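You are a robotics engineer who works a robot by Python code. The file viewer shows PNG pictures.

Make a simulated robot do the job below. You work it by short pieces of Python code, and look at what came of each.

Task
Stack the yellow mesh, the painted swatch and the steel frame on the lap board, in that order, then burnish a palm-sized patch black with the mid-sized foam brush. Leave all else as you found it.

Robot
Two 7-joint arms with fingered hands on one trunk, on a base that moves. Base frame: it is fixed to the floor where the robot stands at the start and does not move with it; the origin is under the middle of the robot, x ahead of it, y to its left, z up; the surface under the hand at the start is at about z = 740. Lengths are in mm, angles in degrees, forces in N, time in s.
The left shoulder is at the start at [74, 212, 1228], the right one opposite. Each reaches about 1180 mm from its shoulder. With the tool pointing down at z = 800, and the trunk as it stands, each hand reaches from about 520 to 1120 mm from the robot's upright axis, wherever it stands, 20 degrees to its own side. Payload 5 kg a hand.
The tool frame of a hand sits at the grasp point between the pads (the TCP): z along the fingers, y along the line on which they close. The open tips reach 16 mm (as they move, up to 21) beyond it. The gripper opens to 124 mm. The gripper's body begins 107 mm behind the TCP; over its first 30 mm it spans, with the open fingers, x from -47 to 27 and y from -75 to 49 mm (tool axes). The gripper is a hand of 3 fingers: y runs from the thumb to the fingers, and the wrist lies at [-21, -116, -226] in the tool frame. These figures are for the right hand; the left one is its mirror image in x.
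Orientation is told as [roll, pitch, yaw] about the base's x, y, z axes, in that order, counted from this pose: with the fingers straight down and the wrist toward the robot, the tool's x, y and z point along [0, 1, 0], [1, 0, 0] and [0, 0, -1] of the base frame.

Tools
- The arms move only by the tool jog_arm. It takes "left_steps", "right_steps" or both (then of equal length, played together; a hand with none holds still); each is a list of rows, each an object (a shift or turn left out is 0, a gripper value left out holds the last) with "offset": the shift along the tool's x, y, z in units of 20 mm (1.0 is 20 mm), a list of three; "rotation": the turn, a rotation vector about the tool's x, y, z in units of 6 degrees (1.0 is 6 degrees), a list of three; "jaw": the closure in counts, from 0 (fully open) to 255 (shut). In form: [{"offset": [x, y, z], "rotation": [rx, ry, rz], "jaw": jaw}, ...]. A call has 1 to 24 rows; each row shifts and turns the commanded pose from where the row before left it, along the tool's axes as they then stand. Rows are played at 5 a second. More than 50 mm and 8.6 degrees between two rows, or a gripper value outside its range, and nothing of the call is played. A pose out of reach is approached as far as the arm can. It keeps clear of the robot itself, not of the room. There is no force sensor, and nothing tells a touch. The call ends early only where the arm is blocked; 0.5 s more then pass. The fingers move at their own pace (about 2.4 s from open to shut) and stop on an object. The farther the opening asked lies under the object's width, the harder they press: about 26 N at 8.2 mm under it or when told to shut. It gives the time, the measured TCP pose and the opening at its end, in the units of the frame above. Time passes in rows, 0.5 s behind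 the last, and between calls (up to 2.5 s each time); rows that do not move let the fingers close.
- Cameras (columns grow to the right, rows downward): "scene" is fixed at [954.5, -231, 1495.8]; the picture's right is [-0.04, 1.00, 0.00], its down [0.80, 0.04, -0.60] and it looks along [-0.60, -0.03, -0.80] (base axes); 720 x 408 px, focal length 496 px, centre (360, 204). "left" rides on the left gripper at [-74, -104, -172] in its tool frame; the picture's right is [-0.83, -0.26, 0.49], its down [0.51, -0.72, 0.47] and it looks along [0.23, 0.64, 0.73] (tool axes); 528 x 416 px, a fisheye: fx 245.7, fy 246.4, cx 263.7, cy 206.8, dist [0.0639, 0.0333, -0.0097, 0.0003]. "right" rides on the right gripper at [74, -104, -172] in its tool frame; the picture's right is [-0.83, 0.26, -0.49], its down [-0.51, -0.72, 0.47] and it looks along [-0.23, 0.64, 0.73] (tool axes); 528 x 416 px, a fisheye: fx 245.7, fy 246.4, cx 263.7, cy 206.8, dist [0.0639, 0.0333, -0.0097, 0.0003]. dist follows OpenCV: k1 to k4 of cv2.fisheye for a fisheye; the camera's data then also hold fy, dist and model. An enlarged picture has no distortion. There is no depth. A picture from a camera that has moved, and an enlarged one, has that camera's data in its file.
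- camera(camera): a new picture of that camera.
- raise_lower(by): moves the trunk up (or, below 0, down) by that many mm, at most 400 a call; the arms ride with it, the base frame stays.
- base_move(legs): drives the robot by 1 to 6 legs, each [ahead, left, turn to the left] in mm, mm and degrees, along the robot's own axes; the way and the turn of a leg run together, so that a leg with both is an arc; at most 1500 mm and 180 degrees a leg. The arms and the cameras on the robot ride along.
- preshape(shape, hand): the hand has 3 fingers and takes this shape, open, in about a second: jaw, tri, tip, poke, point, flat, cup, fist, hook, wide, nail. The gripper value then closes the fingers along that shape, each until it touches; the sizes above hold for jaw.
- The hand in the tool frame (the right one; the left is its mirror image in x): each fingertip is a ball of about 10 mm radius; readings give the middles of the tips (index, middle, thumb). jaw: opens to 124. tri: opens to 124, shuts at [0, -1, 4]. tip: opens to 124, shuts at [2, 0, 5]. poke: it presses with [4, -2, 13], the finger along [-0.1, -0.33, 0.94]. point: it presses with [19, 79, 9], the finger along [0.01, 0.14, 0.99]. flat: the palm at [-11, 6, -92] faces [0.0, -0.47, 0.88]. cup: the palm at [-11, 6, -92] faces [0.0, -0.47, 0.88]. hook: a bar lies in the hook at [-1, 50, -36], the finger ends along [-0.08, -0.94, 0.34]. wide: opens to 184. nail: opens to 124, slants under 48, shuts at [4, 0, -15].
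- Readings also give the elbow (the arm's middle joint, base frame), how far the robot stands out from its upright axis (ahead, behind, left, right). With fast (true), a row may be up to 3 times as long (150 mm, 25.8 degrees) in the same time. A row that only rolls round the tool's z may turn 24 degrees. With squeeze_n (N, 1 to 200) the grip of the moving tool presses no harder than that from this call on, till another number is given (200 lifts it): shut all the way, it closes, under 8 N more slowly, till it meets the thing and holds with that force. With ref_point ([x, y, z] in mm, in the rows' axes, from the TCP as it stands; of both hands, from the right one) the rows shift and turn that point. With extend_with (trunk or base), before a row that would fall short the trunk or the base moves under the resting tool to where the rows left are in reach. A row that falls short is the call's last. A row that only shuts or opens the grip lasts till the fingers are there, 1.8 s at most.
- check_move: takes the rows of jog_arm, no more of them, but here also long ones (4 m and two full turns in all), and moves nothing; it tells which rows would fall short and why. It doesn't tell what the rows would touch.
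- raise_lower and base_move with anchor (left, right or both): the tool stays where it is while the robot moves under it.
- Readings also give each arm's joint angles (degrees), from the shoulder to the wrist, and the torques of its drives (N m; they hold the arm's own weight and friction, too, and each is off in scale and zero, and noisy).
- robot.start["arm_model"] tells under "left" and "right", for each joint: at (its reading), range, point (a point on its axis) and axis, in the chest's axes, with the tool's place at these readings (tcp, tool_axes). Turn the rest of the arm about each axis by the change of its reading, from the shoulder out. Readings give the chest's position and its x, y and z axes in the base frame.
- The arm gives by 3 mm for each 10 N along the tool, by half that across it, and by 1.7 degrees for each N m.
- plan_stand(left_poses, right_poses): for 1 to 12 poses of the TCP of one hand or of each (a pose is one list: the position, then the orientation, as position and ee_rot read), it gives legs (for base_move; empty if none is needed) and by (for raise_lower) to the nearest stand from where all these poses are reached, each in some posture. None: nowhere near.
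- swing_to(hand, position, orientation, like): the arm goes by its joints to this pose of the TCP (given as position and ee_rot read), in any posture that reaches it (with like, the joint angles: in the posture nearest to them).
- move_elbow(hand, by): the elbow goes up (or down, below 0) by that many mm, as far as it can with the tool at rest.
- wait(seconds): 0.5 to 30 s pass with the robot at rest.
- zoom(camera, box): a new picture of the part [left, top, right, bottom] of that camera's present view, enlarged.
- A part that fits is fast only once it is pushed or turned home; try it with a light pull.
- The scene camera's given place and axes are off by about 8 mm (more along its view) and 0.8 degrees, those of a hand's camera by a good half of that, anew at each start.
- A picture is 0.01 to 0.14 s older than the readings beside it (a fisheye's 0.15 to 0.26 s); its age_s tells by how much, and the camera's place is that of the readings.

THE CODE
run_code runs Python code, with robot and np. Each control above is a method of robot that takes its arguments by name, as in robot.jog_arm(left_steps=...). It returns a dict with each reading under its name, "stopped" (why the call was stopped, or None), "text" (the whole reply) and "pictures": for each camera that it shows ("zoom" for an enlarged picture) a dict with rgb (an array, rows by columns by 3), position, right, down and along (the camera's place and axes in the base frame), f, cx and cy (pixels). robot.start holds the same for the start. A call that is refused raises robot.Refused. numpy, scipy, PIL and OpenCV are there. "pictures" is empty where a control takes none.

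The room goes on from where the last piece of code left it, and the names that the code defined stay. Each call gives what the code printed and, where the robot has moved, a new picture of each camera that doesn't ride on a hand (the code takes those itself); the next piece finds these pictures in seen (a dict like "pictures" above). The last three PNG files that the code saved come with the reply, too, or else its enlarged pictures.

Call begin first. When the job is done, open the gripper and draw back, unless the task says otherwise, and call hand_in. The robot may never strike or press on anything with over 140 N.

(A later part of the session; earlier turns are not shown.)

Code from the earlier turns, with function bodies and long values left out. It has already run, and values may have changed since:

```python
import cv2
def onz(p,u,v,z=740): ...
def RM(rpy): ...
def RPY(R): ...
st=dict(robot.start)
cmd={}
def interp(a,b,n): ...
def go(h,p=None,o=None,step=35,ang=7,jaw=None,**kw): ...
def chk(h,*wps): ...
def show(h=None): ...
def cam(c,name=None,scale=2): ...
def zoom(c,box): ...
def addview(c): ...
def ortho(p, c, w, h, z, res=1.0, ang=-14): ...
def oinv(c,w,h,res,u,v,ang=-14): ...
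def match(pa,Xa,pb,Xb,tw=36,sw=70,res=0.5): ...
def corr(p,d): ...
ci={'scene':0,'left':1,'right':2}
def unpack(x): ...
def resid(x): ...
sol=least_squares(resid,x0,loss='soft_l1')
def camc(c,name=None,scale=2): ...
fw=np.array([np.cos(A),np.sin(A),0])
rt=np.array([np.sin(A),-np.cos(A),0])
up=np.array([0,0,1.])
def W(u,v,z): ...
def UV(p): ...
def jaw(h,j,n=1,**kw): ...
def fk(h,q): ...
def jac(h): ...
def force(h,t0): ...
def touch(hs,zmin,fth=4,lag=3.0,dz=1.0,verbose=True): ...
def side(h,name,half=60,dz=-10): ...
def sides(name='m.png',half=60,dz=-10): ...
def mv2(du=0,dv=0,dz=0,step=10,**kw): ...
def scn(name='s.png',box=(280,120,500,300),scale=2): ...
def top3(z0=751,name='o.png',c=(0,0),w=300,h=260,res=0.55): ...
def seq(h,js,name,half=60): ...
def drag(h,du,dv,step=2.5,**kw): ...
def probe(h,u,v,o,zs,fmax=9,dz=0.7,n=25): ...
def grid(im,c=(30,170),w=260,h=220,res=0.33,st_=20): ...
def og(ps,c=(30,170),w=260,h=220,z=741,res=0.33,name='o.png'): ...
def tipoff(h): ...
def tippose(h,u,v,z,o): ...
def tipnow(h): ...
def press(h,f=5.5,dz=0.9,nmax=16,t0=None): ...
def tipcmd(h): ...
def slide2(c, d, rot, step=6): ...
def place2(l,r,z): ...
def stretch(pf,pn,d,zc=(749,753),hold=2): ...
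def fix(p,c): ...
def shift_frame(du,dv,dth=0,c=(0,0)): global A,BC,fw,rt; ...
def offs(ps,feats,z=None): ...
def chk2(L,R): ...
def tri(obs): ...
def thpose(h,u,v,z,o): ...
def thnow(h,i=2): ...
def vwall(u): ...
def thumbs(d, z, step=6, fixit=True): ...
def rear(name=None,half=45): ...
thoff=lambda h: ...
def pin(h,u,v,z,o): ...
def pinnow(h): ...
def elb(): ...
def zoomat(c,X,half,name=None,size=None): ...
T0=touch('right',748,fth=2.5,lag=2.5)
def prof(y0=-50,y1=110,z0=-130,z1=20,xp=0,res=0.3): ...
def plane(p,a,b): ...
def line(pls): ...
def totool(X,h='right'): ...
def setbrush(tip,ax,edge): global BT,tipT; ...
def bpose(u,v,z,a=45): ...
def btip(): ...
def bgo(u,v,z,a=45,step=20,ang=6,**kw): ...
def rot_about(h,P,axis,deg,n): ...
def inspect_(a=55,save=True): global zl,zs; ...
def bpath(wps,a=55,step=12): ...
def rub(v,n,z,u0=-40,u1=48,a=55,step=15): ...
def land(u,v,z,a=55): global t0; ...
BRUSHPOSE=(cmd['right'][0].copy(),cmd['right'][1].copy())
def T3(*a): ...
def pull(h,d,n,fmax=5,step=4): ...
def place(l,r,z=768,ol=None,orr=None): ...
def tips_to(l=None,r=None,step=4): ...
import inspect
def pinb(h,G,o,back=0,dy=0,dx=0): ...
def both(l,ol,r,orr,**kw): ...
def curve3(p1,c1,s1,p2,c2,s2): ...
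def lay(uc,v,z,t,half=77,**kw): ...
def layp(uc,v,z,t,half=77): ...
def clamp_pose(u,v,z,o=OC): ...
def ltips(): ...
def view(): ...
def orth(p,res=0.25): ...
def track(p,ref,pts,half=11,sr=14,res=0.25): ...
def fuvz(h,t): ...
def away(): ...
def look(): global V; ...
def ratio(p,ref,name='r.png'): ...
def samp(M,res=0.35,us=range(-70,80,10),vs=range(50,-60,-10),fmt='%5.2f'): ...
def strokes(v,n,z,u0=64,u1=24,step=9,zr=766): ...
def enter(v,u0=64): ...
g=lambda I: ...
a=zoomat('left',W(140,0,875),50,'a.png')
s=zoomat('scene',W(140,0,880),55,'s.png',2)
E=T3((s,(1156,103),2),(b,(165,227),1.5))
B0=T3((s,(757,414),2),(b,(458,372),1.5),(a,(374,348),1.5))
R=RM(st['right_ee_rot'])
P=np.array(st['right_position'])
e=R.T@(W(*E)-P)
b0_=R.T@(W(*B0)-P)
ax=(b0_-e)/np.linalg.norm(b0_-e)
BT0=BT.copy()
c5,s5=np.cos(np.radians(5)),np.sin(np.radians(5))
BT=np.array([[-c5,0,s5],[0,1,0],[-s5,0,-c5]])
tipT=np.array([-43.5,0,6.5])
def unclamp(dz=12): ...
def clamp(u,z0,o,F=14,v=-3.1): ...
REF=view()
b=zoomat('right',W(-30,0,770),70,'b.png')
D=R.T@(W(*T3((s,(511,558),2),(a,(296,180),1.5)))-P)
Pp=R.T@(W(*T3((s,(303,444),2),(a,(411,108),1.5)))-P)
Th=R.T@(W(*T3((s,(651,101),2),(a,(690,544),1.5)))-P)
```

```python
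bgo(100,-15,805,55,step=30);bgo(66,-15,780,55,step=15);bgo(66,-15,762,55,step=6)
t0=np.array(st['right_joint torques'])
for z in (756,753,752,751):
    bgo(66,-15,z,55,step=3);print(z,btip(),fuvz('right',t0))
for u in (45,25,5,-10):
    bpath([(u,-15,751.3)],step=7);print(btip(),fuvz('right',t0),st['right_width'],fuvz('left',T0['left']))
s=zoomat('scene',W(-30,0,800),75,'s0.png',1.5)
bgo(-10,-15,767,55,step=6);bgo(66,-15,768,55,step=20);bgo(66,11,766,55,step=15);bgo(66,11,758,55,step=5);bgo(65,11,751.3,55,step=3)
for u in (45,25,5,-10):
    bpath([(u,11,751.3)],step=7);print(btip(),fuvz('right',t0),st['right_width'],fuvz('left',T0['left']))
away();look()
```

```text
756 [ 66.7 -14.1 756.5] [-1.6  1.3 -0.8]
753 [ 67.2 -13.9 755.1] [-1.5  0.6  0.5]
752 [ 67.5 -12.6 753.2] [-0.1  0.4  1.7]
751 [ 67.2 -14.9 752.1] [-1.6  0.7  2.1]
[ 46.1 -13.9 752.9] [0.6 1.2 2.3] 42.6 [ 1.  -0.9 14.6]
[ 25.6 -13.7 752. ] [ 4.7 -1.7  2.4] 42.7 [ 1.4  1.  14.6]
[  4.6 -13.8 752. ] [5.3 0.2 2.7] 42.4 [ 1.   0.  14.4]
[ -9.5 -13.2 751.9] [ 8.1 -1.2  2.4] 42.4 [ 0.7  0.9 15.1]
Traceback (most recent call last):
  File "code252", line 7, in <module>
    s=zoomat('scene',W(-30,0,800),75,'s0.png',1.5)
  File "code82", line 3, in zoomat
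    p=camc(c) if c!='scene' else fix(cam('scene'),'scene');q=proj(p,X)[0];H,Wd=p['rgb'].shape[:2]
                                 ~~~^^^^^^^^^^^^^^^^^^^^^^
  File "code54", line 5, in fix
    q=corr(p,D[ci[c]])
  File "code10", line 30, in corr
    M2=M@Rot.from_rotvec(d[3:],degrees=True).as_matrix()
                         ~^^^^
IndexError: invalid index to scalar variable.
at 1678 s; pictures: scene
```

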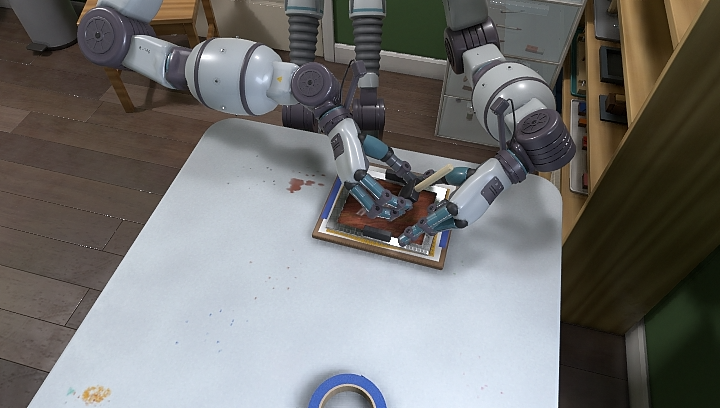

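```python
bgo(-10,-15,767,55,step=6);print(btip(),fuvz('right',t0))
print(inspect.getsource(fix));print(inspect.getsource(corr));print(ci)
for k,v in list(globals().items()):
    if hasattr(v,'x') and hasattr(v,'cost'): print('lsq',k,np.shape(v.x),np.round(v.x[:20],2))
    if isinstance(v,np.ndarray) and v.shape in((3,6),(18,)): print('arr',k,v)
print(s.keys())
```

```text
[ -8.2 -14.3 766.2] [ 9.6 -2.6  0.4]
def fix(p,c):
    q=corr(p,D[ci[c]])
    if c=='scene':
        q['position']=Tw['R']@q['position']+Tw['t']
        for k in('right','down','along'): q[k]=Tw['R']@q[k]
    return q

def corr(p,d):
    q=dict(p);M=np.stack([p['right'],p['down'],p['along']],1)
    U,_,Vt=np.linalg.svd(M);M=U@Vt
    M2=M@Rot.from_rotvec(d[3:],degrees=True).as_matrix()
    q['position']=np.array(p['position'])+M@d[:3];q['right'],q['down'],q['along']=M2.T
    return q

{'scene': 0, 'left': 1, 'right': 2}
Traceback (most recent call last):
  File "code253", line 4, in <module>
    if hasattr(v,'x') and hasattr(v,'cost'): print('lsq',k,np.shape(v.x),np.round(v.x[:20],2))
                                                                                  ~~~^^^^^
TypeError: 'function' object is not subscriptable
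at 1681 s; pictures: scene
```

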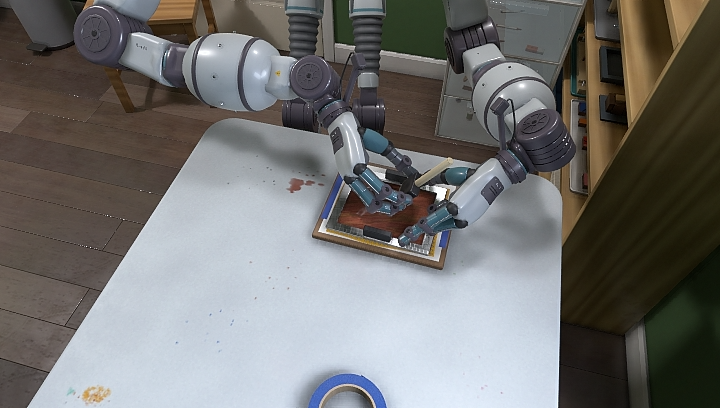

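```python
from scipy.optimize import OptimizeResult
for k,v in list(globals().items()):
    if isinstance(v,OptimizeResult): print('lsq',k,np.shape(v.x),np.round(v.x[:20],2))
    if isinstance(v,np.ndarray) and v.shape in((3,6),(18,)): print('arr',k,v)
print(s.keys())
```

```text
lsq sol (69,) [   1.6    4.1    1.4    0.4   -0.3    0.2   -0.8    1.9    8.4    0.1    0.6    0.3    0.1   -3.4   -2.2   -0.1    0.1    0.1  646.6 -202.3]
dict_keys(['position', 'right', 'down', 'along', 'f', 'cx', 'cy', 'age_s', 'rgb'])
at 1681 s; pictures: none, as the robot has not moved
```

```python
D=sol.x[:18].reshape(3,6).copy()
z1=zoomat('scene',W(0,0,756),70);print(z1['position']-REF[0]['position'],(z1['along']-REF[0]['along'])*1000)
z2=zoomat('left',W(25,0,756),75);print(z2['position']-REF[1]['position'],(z2['along']-REF[1]['along'])*1000)
s=zoomat('scene',W(-30,0,800),75,'s0.png',2)
a=zoomat('left',W(-20,0,790),100,'a.png')
```

```text
[0. 0. 0.] [0. 0. 0.]
[-1.9 -0.6 -2.6] [8.6 3.  4.3]
at 1684 s; pictures: s0.png, a.png
```

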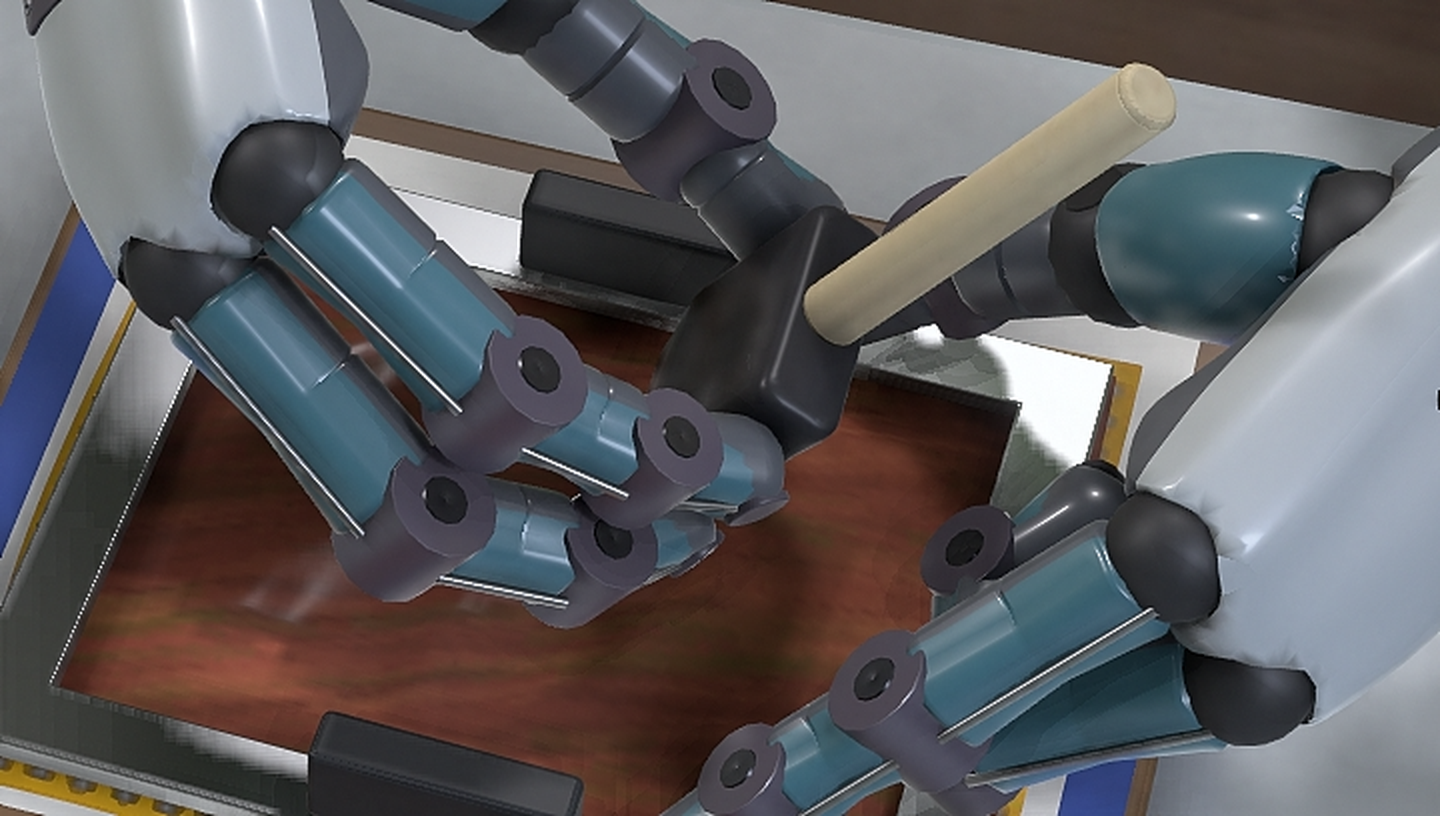

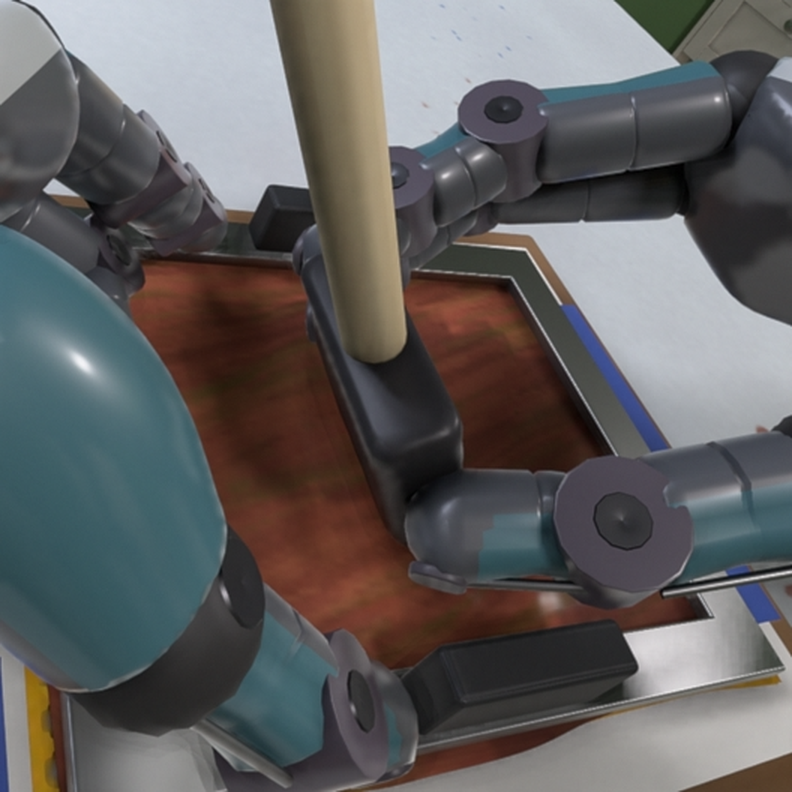

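```python
bgo(66,-15,768,55,step=20);bgo(66,11,766,55,step=15);bgo(66,11,758,55,step=5);bgo(65,11,751.3,55,step=3)
for u in (45,25,5,-10):
    bpath([(u,11,751.3)],step=7);print(btip(),fuvz('right',t0),st['right_width'],fuvz('left',T0['left']))
PTS=[(65,-45),(65,50),(35,-35),(35,35),(8,-30),(8,10),(-20,-30),(-20,35),(-40,-10)]
away();look()
```

```text
[ 46.1  10.1 752.8] [ 3.  -1.8  2.4] 42.2 [ 0.7  0.5 14.9]
[ 28.   11.6 751.2] [ 8.5 -5.2  4.5] 42.2 [ 0.4  1.  14.2]
[  7.   10.  752.7] [ 9.4 -6.1  5.7] 42.2 [-0.4  1.6 14.4]
[ -8.    9.5 752.3] [11.1 -5.9  4.2] 42.2 [-1.3  2.9 13.7]
scene [(-6.75, 4.75, 0.46), (-0.5, 0.5, 0.87), (-0.5, 1.5, 0.68), (0.0, 0.5, 0.68), (-1.0, 0.75, 0.66), (-1.0, 0.5, 0.75), (0.0, -1.0, 0.87), (0.0, 0.25, 0.92), (0.25, 0.5, 0.98)]
left  [(8.0, 3.0, 0.72), (-1.5, -1.75, 0.97), (0.25, -0.25, 0.86), (-0.5, -1.25, 0.95), (0.0, -0.75, 0.88), (-0.5, -1.5, 0.77), (1.5, 0.5, 0.68), (0.0, -2.25, 0.97), (-1.25, -1.75, 0.98)]
at 1698 s; pictures: scene, o.png, s.png
```

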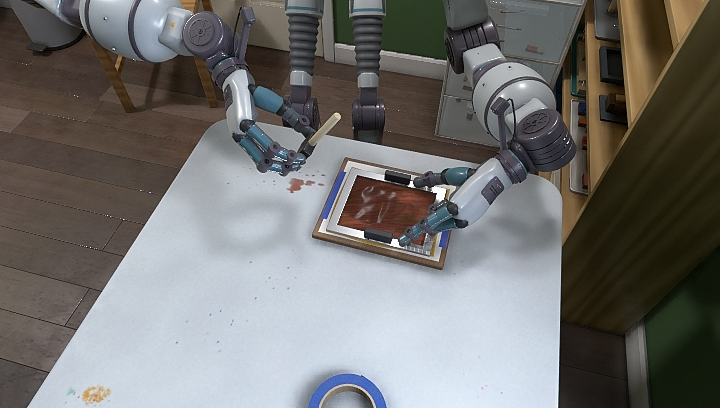

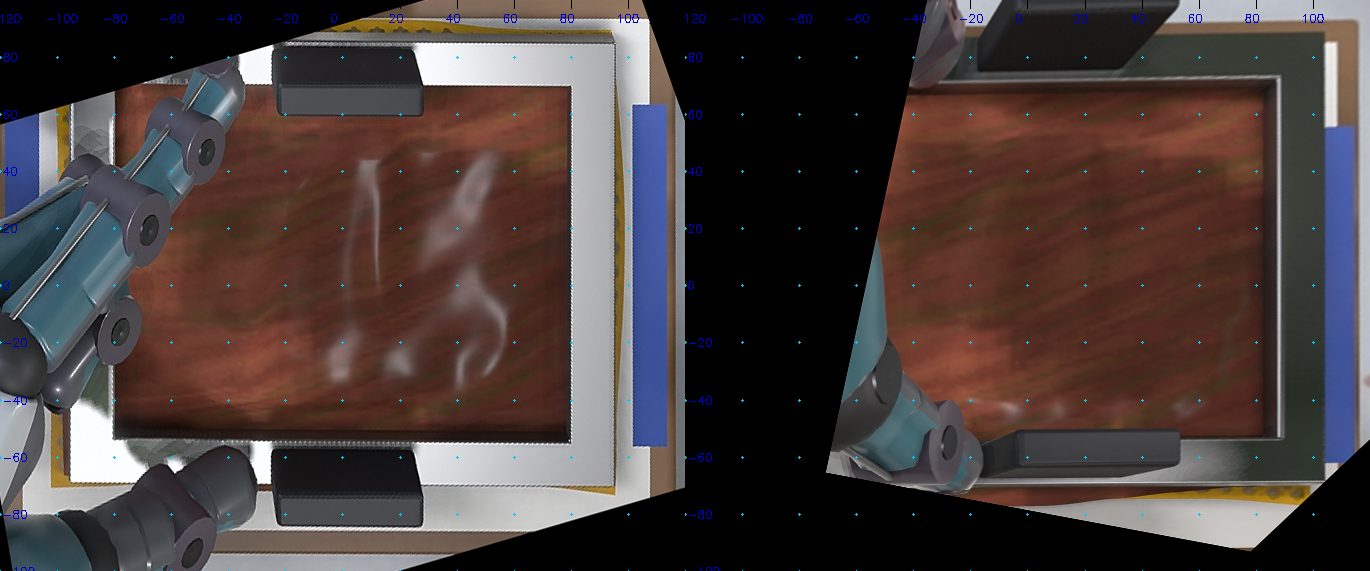

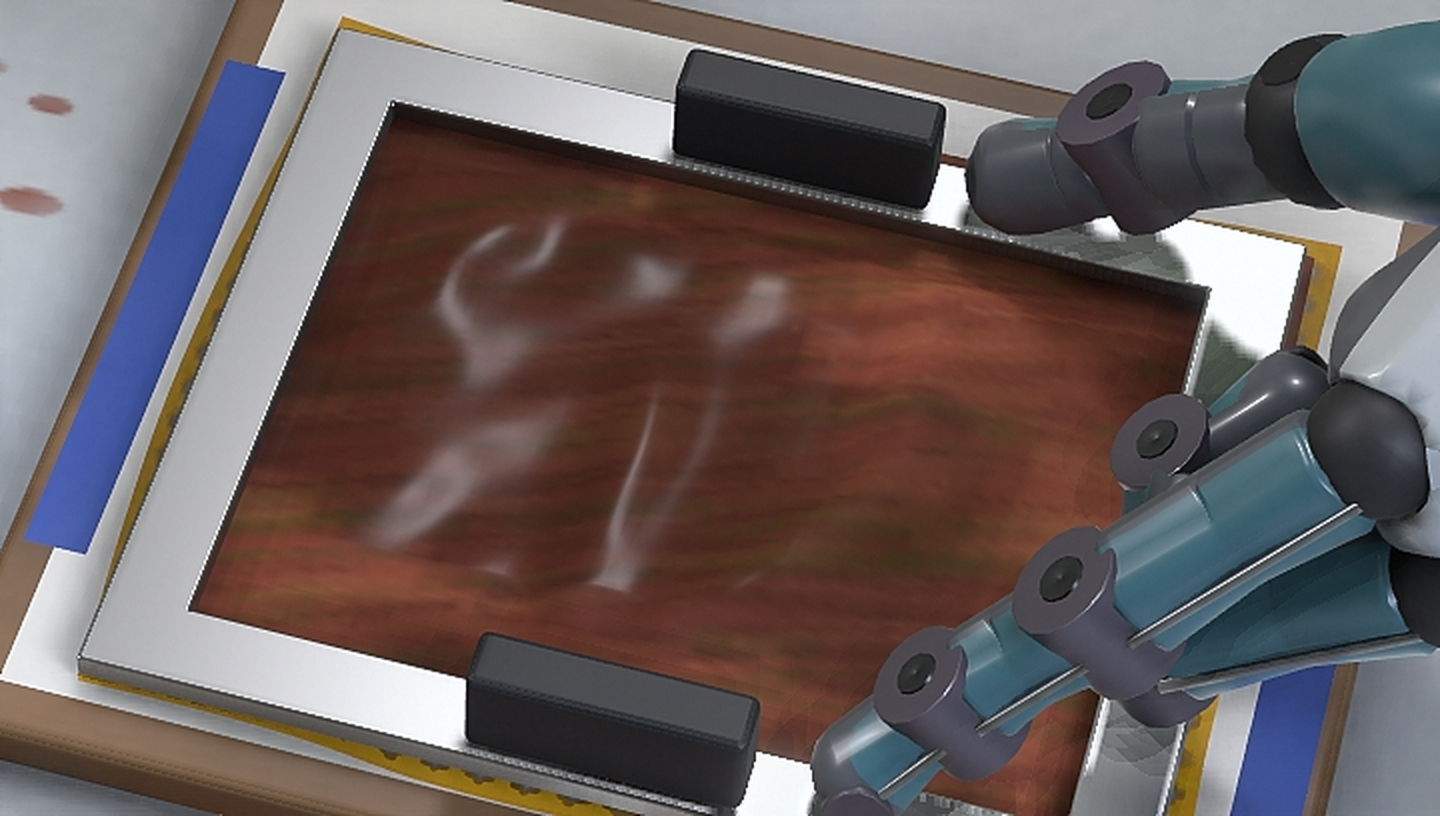

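```python
enter(8.5,67);strokes(8.5,3,751.3,67,-14,step=9,zr=767)
bgo(67,8.5,768,55,step=20);strokes(-15,3,751.3,67,-14,step=9,zr=767)
away();look()
```

```text
lane 8.5 x 3 tip [-15.    9.  766.7] w 42.7 clamp [ 0.8  1.5 15. ]
lane -15 x 3 tip [-14.3 -14.8 766.6] w 42.6 clamp [ 0.2  1.5 15.5]
scene [(2.5, 9.75, 0.47), (-0.25, 0.5, 0.86), (2.25, 2.5, 0.64), (-0.25, 0.25, 0.7), (-4.0, -0.5, 0.61), (-3.0, 0.0, 0.62), (0.75, -2.25, 0.8), (0.0, 0.0, 0.8), (0.25, 0.25, 0.97)]
left  [(10.75, 3.25, 0.69), (-0.75, -1.5, 0.96), (0.75, -0.5, 0.82), (-0.25, -1.75, 0.93), (1.5, -0.75, 0.75), (-1.0, -2.0, 0.86), (-11.25, 12.5, 0.56), (-0.5, -3.25, 0.9), (-0.25, -1.5, 0.9)]
at 1732 s; pictures: scene, o.png, s.png
```

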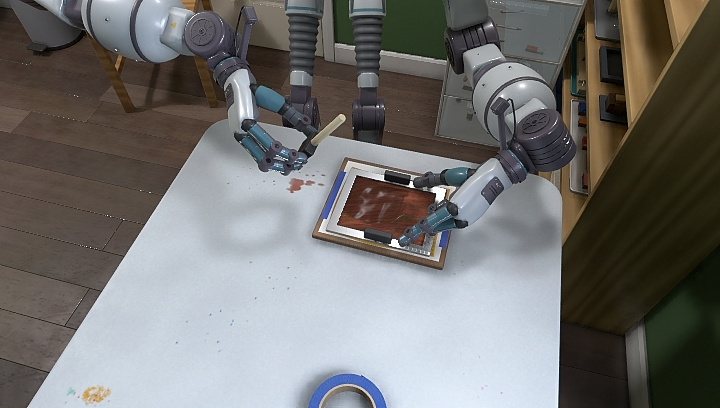

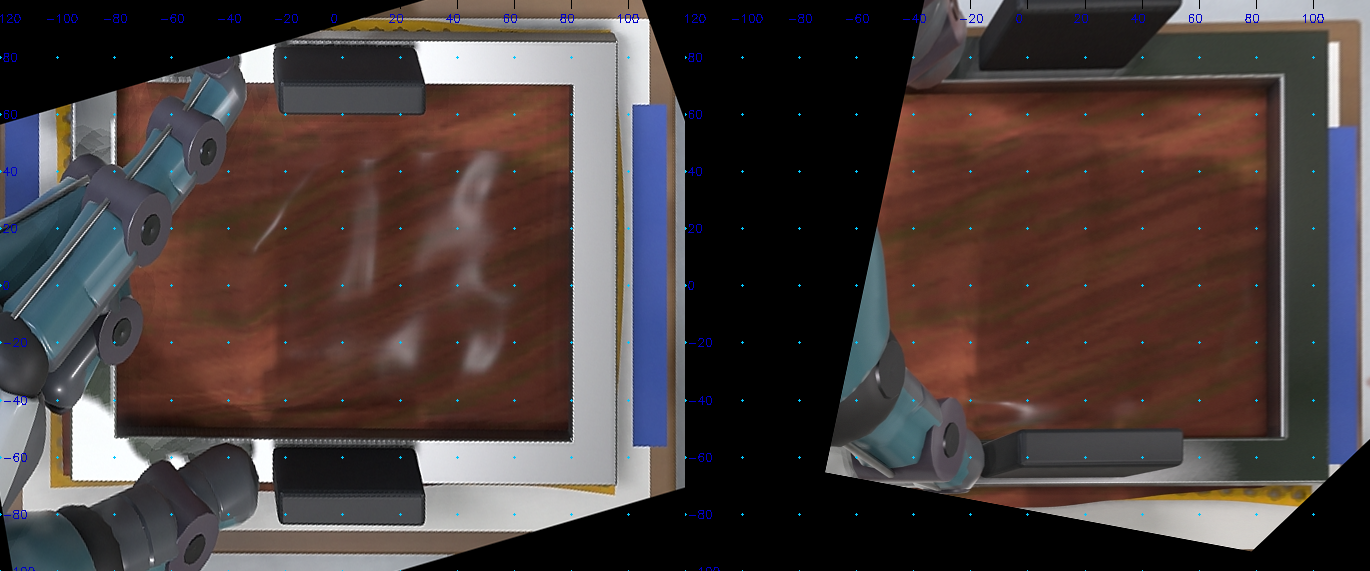

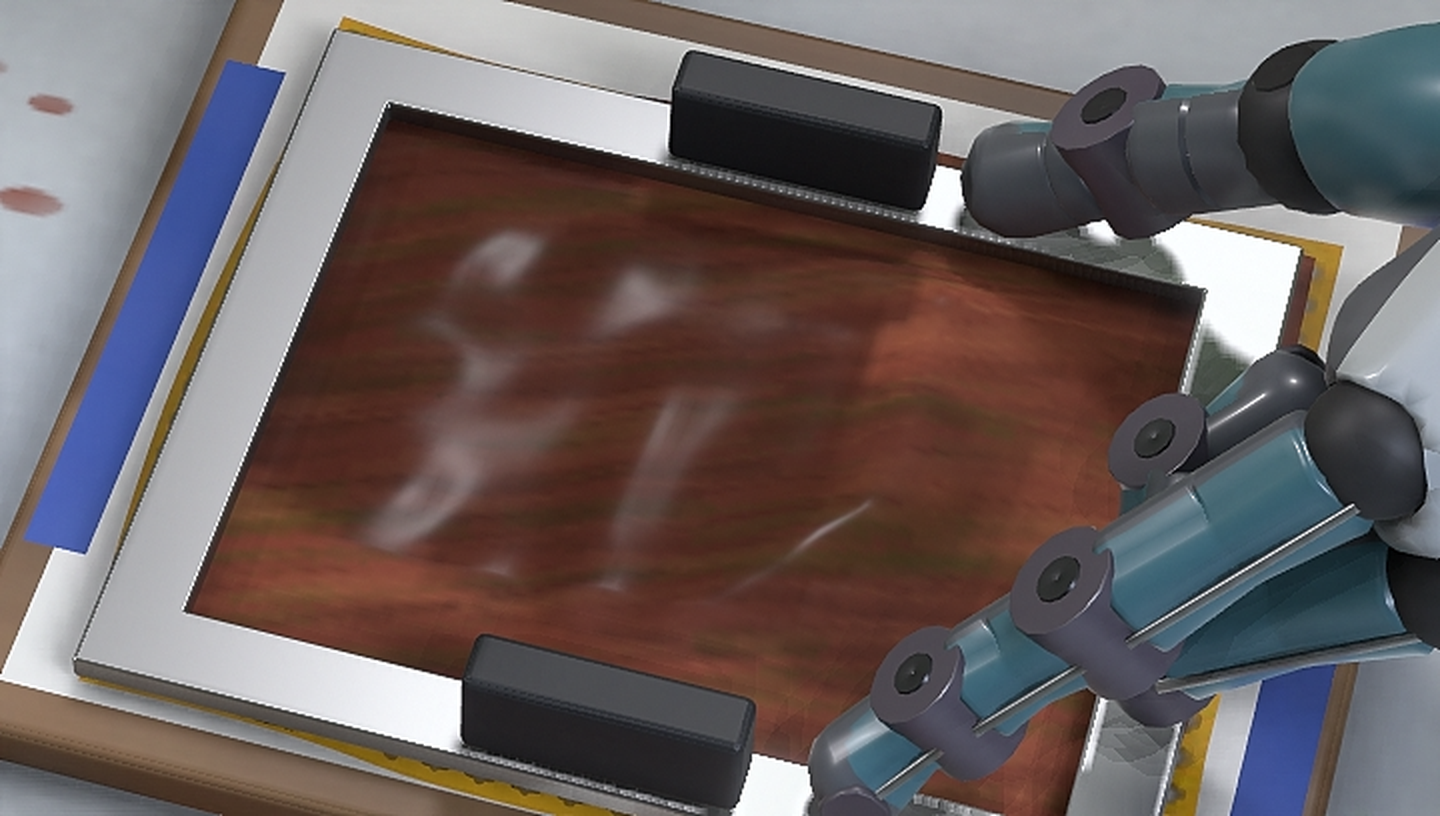

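```python
def mid():
    lt=ltips();return (lt[0]+lt[2])/2
m0=mid();print('start',m0,fuvz('left',T0['left']))
for i in range(4):
    go('left',cmd['left'][0]+1.1*up,step=2);print(mid(),fuvz('left',T0['left']))
    if fuvz('left',T0['left'])[2]<7.5:break
goal=m0[:2]+np.array([-3.0,-7.5])
for i in range(10):
    e=goal-mid()[:2]
    if np.linalg.norm(e)<1.2:break
    d=e/np.linalg.norm(e)*min(2.0,np.linalg.norm(e))
    go('left',cmd['left'][0]+d[0]*rt+d[1]*fw,step=2);print(mid(),fuvz('left',T0['left']))
look()
```

```text
start [-40.9   5.2 770.3] [ 0.9  0.4 16.1]
[-41.5   5.1 768.9] [ 0.4 -0.9 15.2]
[-41.6   5.2 769.1] [ 2.4  0.  11.5]
[-40.9   6.2 769.9] [1.9 0.1 9.7]
[-40.5   6.3 770.7] [2.4 0.5 9.4]
[-40.4   3.7 770.4] [1.9 1.3 7.5]
[-41.4   4.5 770.2] [2.6 2.4 9.1]
[-42.3   3.7 770.2] [2.5 4.1 6.5]
[-43.9   0.2 768.3] [2.7 4.5 7.1]
[-44.4   0.2 770. ] [2.1 4.5 9.1]
[-44.2  -1.7 768.4] [1.  5.2 7.7]
scene [(-0.25, 0.75, 0.74), (-1.5, 0.25, 0.85), (1.0, 1.5, 0.66), (-0.5, 0.0, 0.69), (-4.25, -0.75, 0.57), (-3.0, -0.25, 0.65), (0.75, -2.25, 0.79), (0.0, -0.25, 0.82), (0.25, 0.0, 0.97)]
left  [(3.5, 0.0, 0.87), (-0.25, -1.25, 0.97), (0.0, -0.75, 0.95), (0.25, -1.25, 0.94), (1.25, -0.75, 0.81), (-0.5, -1.5, 0.86), (-6.0, -2.75, 0.8), (-0.25, -2.5, 0.9), (-4.5, -3.0, 0.93)]
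at 1741 s; pictures: scene, o.png, s.png
```

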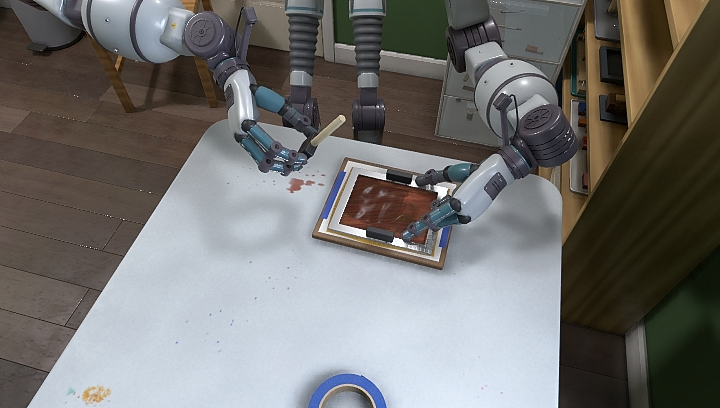

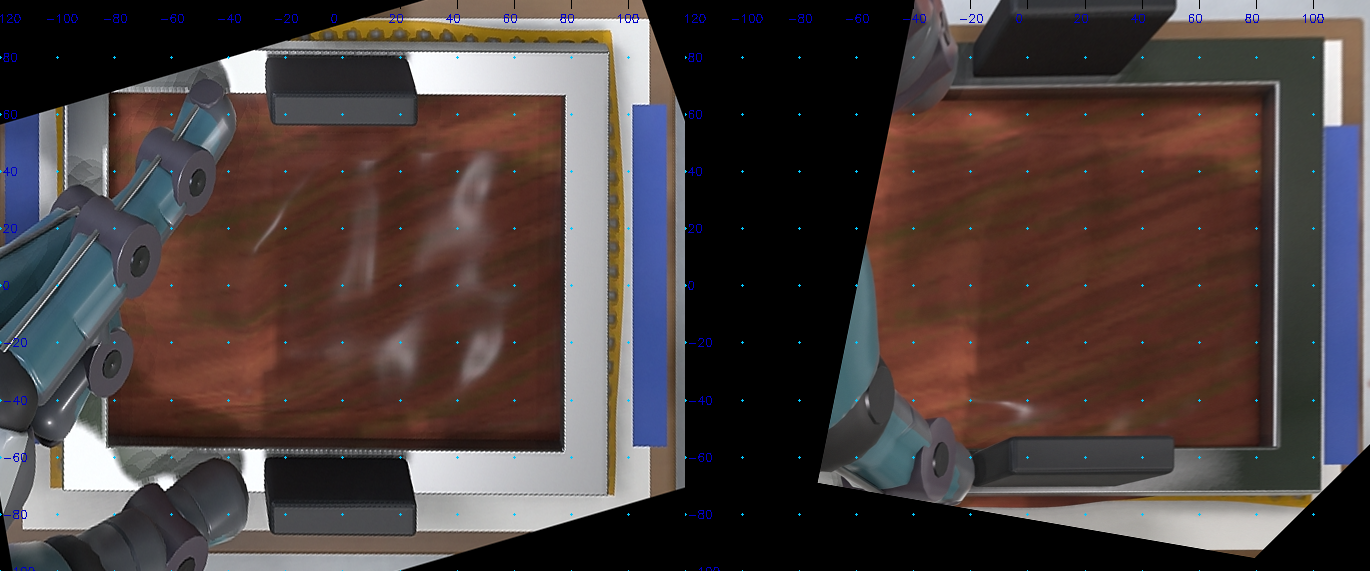

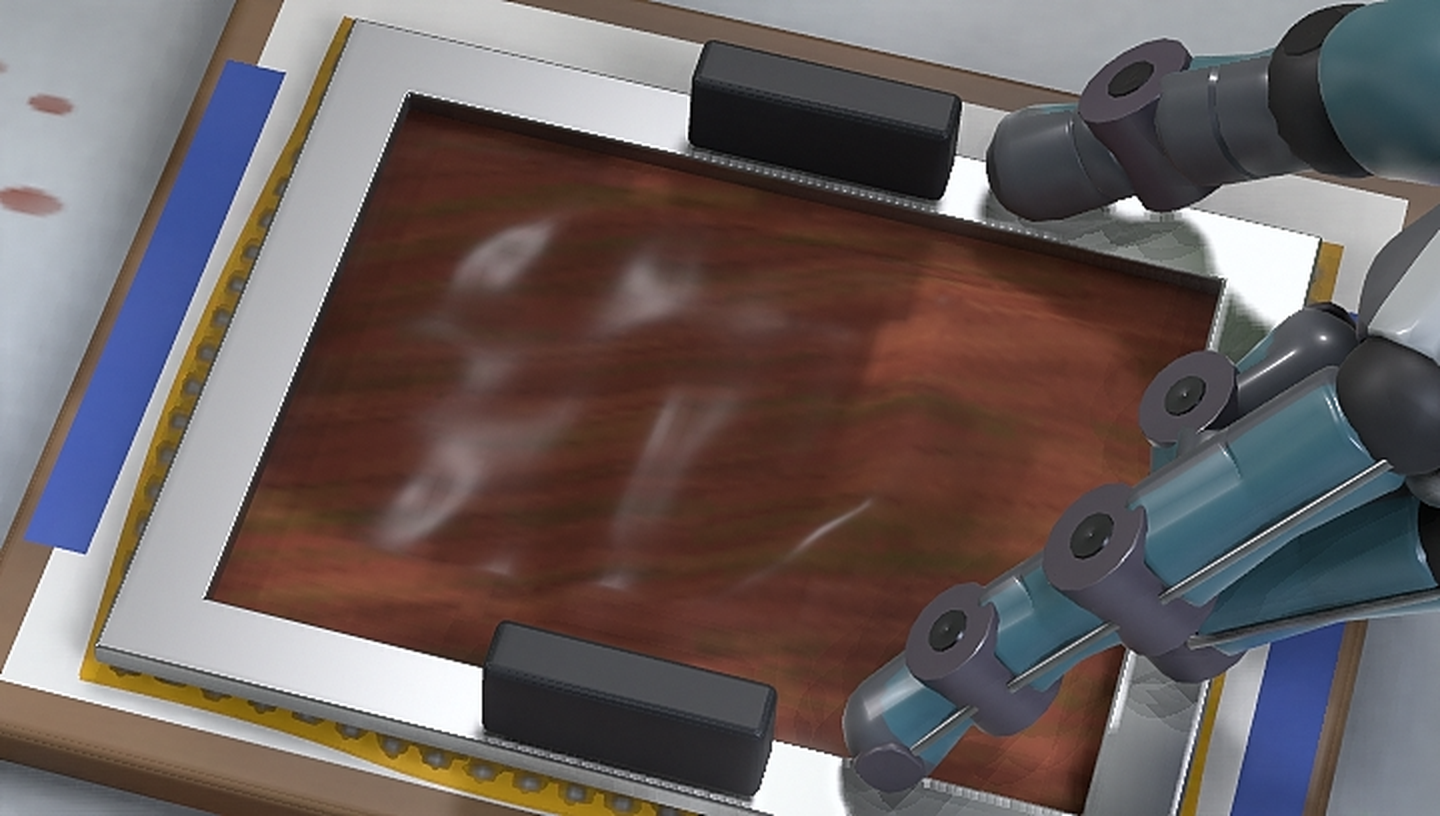

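```python
go('left',cmd['left'][0]+6*up+1.0*fw+0.8*rt,step=2);print(fuvz('left',T0['left']))
go('left',cmd['left'][0]+30*up,step=6)
go('left',*pin('left',-110,-10,900,[-25,0,-30]),step=15);elb()
a=zoomat('left',W(0,0,756),90,'a.png');s=zoomat('scene',W(0,0,756),80,'s.png',2)
og([s,a],c=(0,0),w=260,h=220,z=755,res=0.37,name='o.png')
I=cv2.GaussianBlur(orth(a,0.35).astype(np.float32),(0,0),7)
samp(I[...,0],us=range(-70,80,10),vs=range(60,-60,-10),fmt='%5.0f')
```

```text
[0.7 2.5 2.4]
L elbow [-1.6, 89.8, 856.7] out y 184 R elbow [22.0, -941.4, 989.4]
       -70  -60  -50  -40  -30  -20  -10    0   10   20   30   40   50   60   70
   60  107  105  113  116  118  111   87   72   72   75   76   85  102  106   99
   50  149  145  142  140  140  129  113   98   97  100  108  116  131  133  116
   40  134  144  129  113  110  101   92   89   85   80   91   96   97   95  101
   30  138  140  121  108  106   91   83   82   85   76   80   82   85   83   78
   20  128  133  115   99   96   91   80   82   80   75   80   88   91   84   73
   10  147  146  121  112  109  104   87   82   87   83   85   90   88   82   71
    0  157  150  127  117  113   97   84   87   90   86   87   82   79   78   73
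  -10  150  150  121  105  103   91   83   87   83   78   85   83   78   75   69
  -20  128  133  130  130  130  102   86   84   84   84   84   81   78   80   72
  -30  142  138  135  146  155  111   91   93   90   81   76   73   75   78   75
  -40  139  150  149  147  139  105   97   91   82   78   76   82   84   77   76
  -50  134  134  133  133  127   96   92   89   84   81   87   76   79   78   74
at 1748 s; pictures: scene, a.png, s.png, o.png
```

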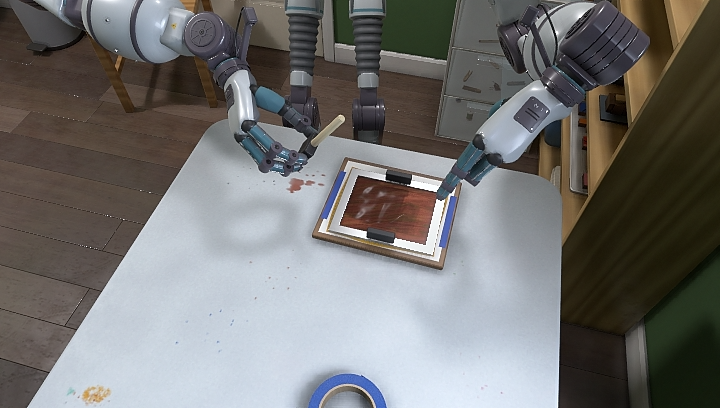

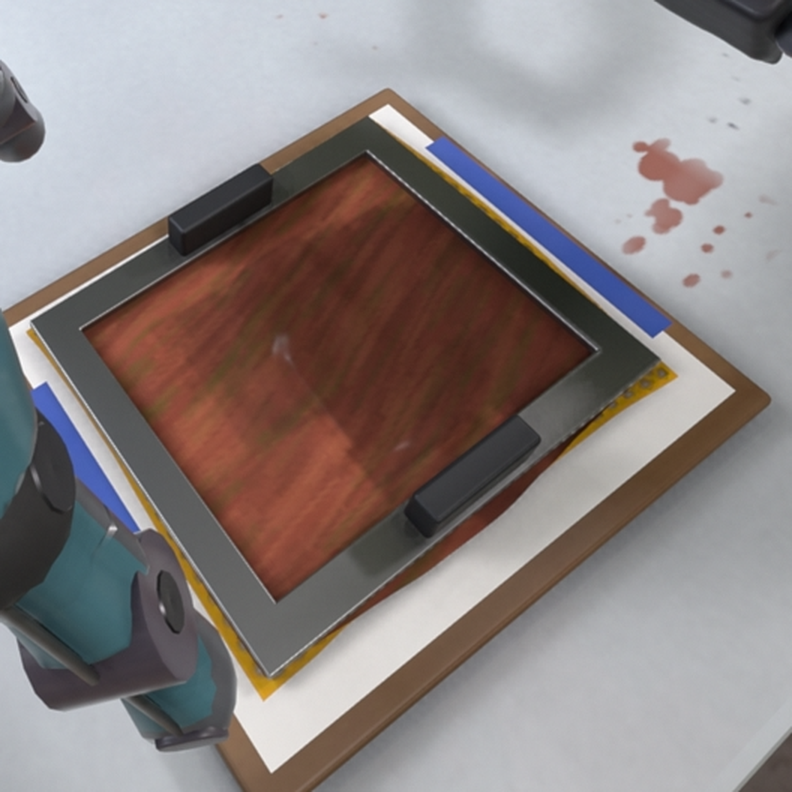

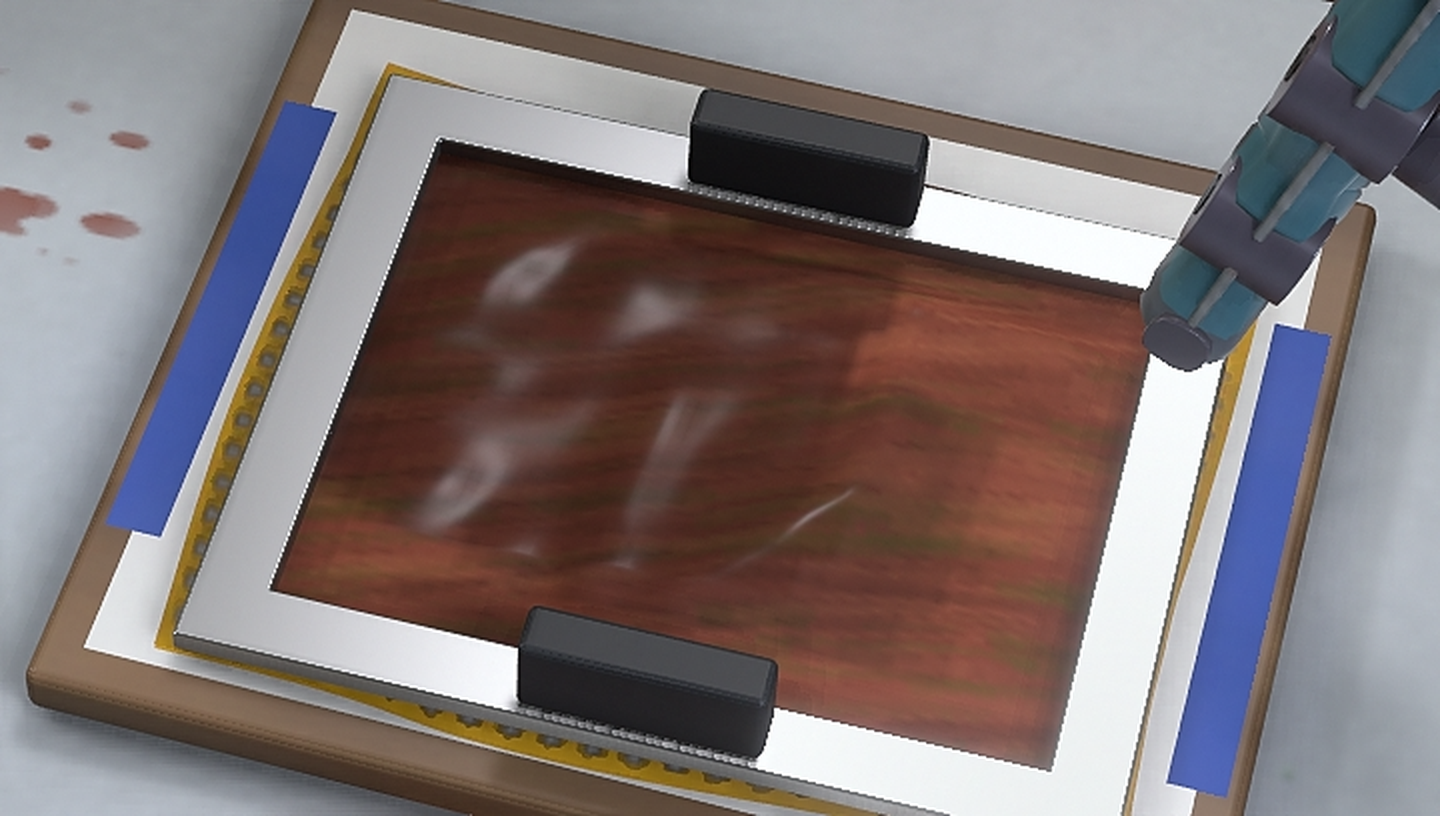

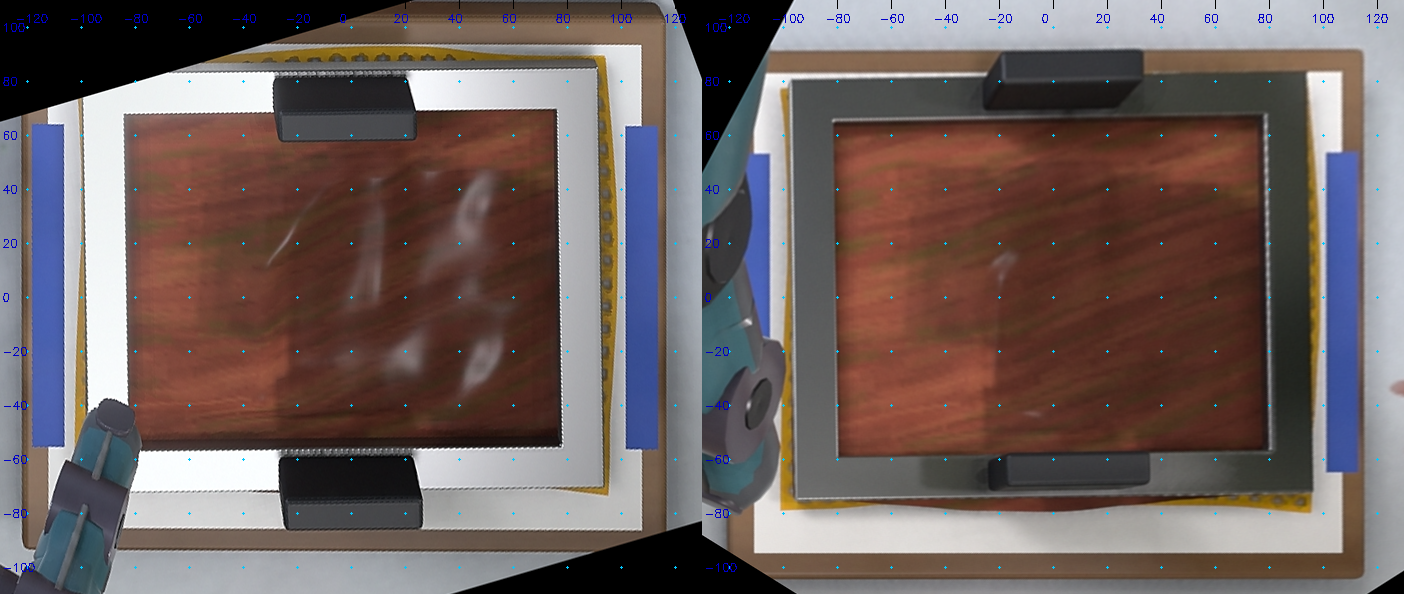

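```python
go('left',*pin('left',-150,-110,950,[-12,-15,-22]),step=20);elb()
go('left',*pin('left',-180,-200,975,[0,-25,-15]),step=20);elb()
s=zoomat('scene',W(140,0,880),55,'s.png',2)
b=zoomat('right',W(130,0,890),110,'b.png')
```

```text
L elbow [-134.8, 109.8, 832.4] out y 207 R elbow [22.0, -941.4, 989.4]
L elbow [-245.5, 67.4, 804.7] out y 175 R elbow [22.0, -941.4, 989.4]
at 1752 s; pictures: scene, s.png, b.png
```

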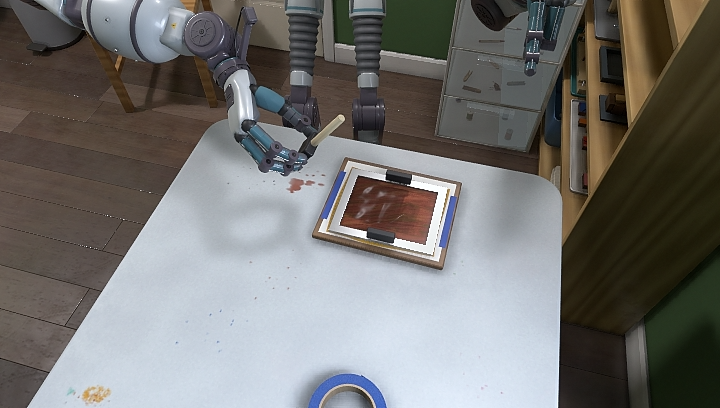

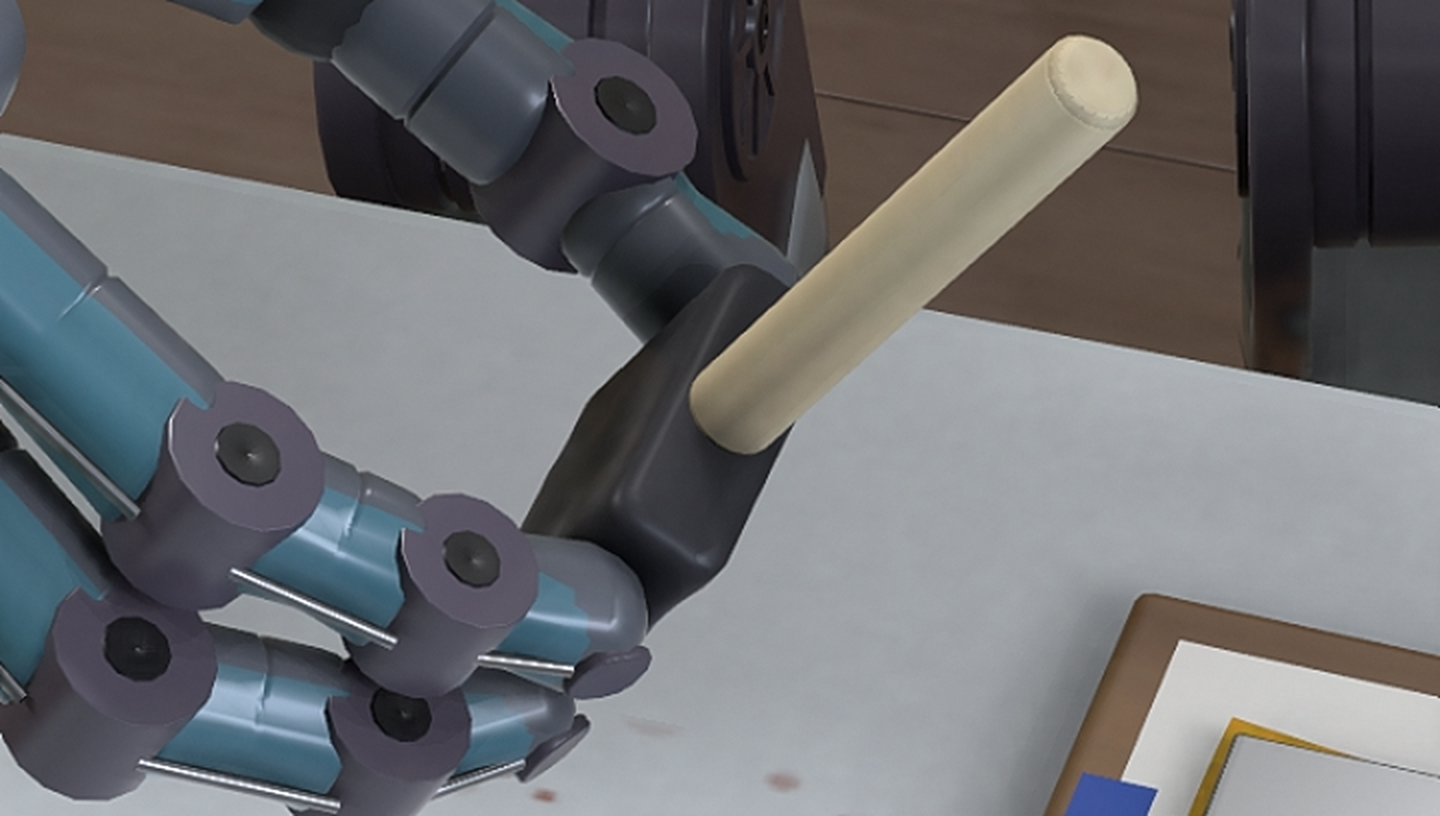

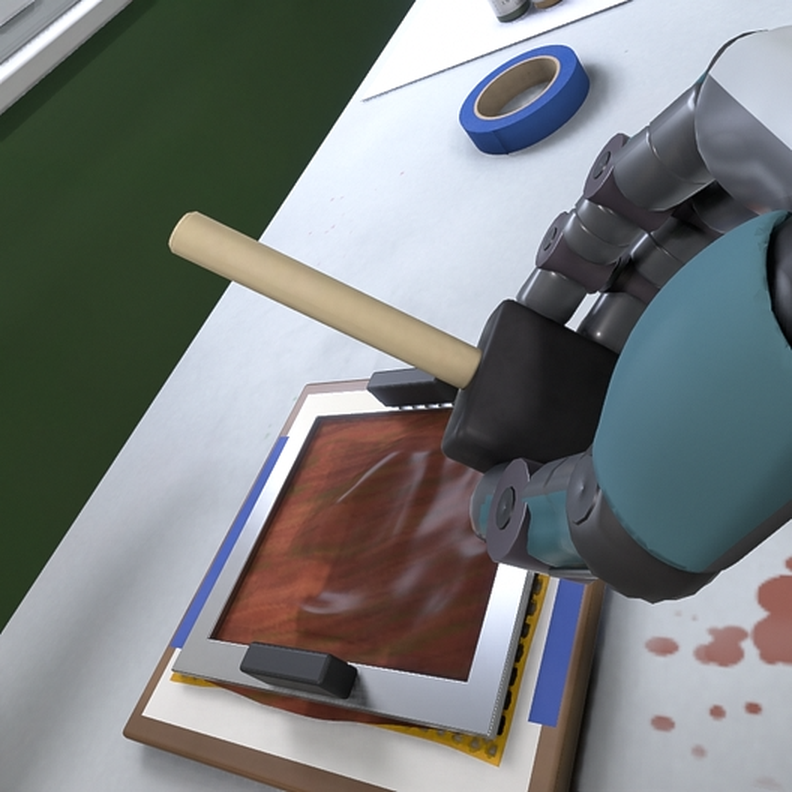

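```python
E_=T3((s,(1093,81),2),(b,(182,230),1.5));B0_=T3((s,(733,408),2),(b,(473,368),1.5))
Rn=RM(st['right_ee_rot']);Pn=np.array(st['right_position'])
e=Rn.T@(W(*E_)-Pn);b0_=Rn.T@(W(*B0_)-Pn);ax=(b0_-e)/np.linalg.norm(b0_-e);ang=np.degrees(np.arctan2(-ax[2],-ax[0]))
print('end',e,'base',b0_,'angle in grip',ang)
PB,RB=BRUSHPOSE
c_,s_=np.cos(np.radians(ang*0.8)),np.sin(np.radians(ang*0.8));BTn=np.array([[-c_,0,s_],[0,1,0],[-s_,0,-c_]])
RBn=RB@BT0@BTn.T;print(RPY(RBn),'handle end z',(PB+RBn@e)[2],'base z',(PB+RBn@b0_)[2])
go('right',W(120,40,900),[20,0,10],step=20)
go('right',W(-60,90,900),[0,0,50],step=20)
go('right',PB+110*up,RBn,step=20)
go('right',PB+25*up,RBn,step=12);elb();show('right')
s=zoomat('scene',W(-268,20,765),65,'s.png',1.5)
a=zoomat('left',W(-268,10,765),60,'a.png')
```

```text
[ 85.5   2.1 952.8] [0.5, 0.5]
[138.7   1.3 880.9] [0.9, 0.9]
end [109.1   1.3  22.6] base [20.2  0.9 12.5] angle in grip 6.460449691329313
[ 5.2 -0.7 77.6] handle end z 744.2833542842652 base z 746.1917816104389
L elbow [-246.2, 65.4, 805.9] out y 175 R elbow [239.9, -417.3, 1084.8]
right pos [508.0, 40.6, 781.4] rot [5.2, -0.8, 77.3] cmd [506.9  42.3 781.8] [ 5.2 -0.7 77.6] w 42.1 
   q [99.3, -15.0, -87.0, 38.3, 96.4, -48.9, -32.0] elb [239.9, -417.3, 1084.8] tips [[7.7, 31.3, 4.7], [-16.4, 32.2, 5.7], [0.0, -33.0, 4.0]]
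at 1762 s; pictures: scene, s.png, a.png
```

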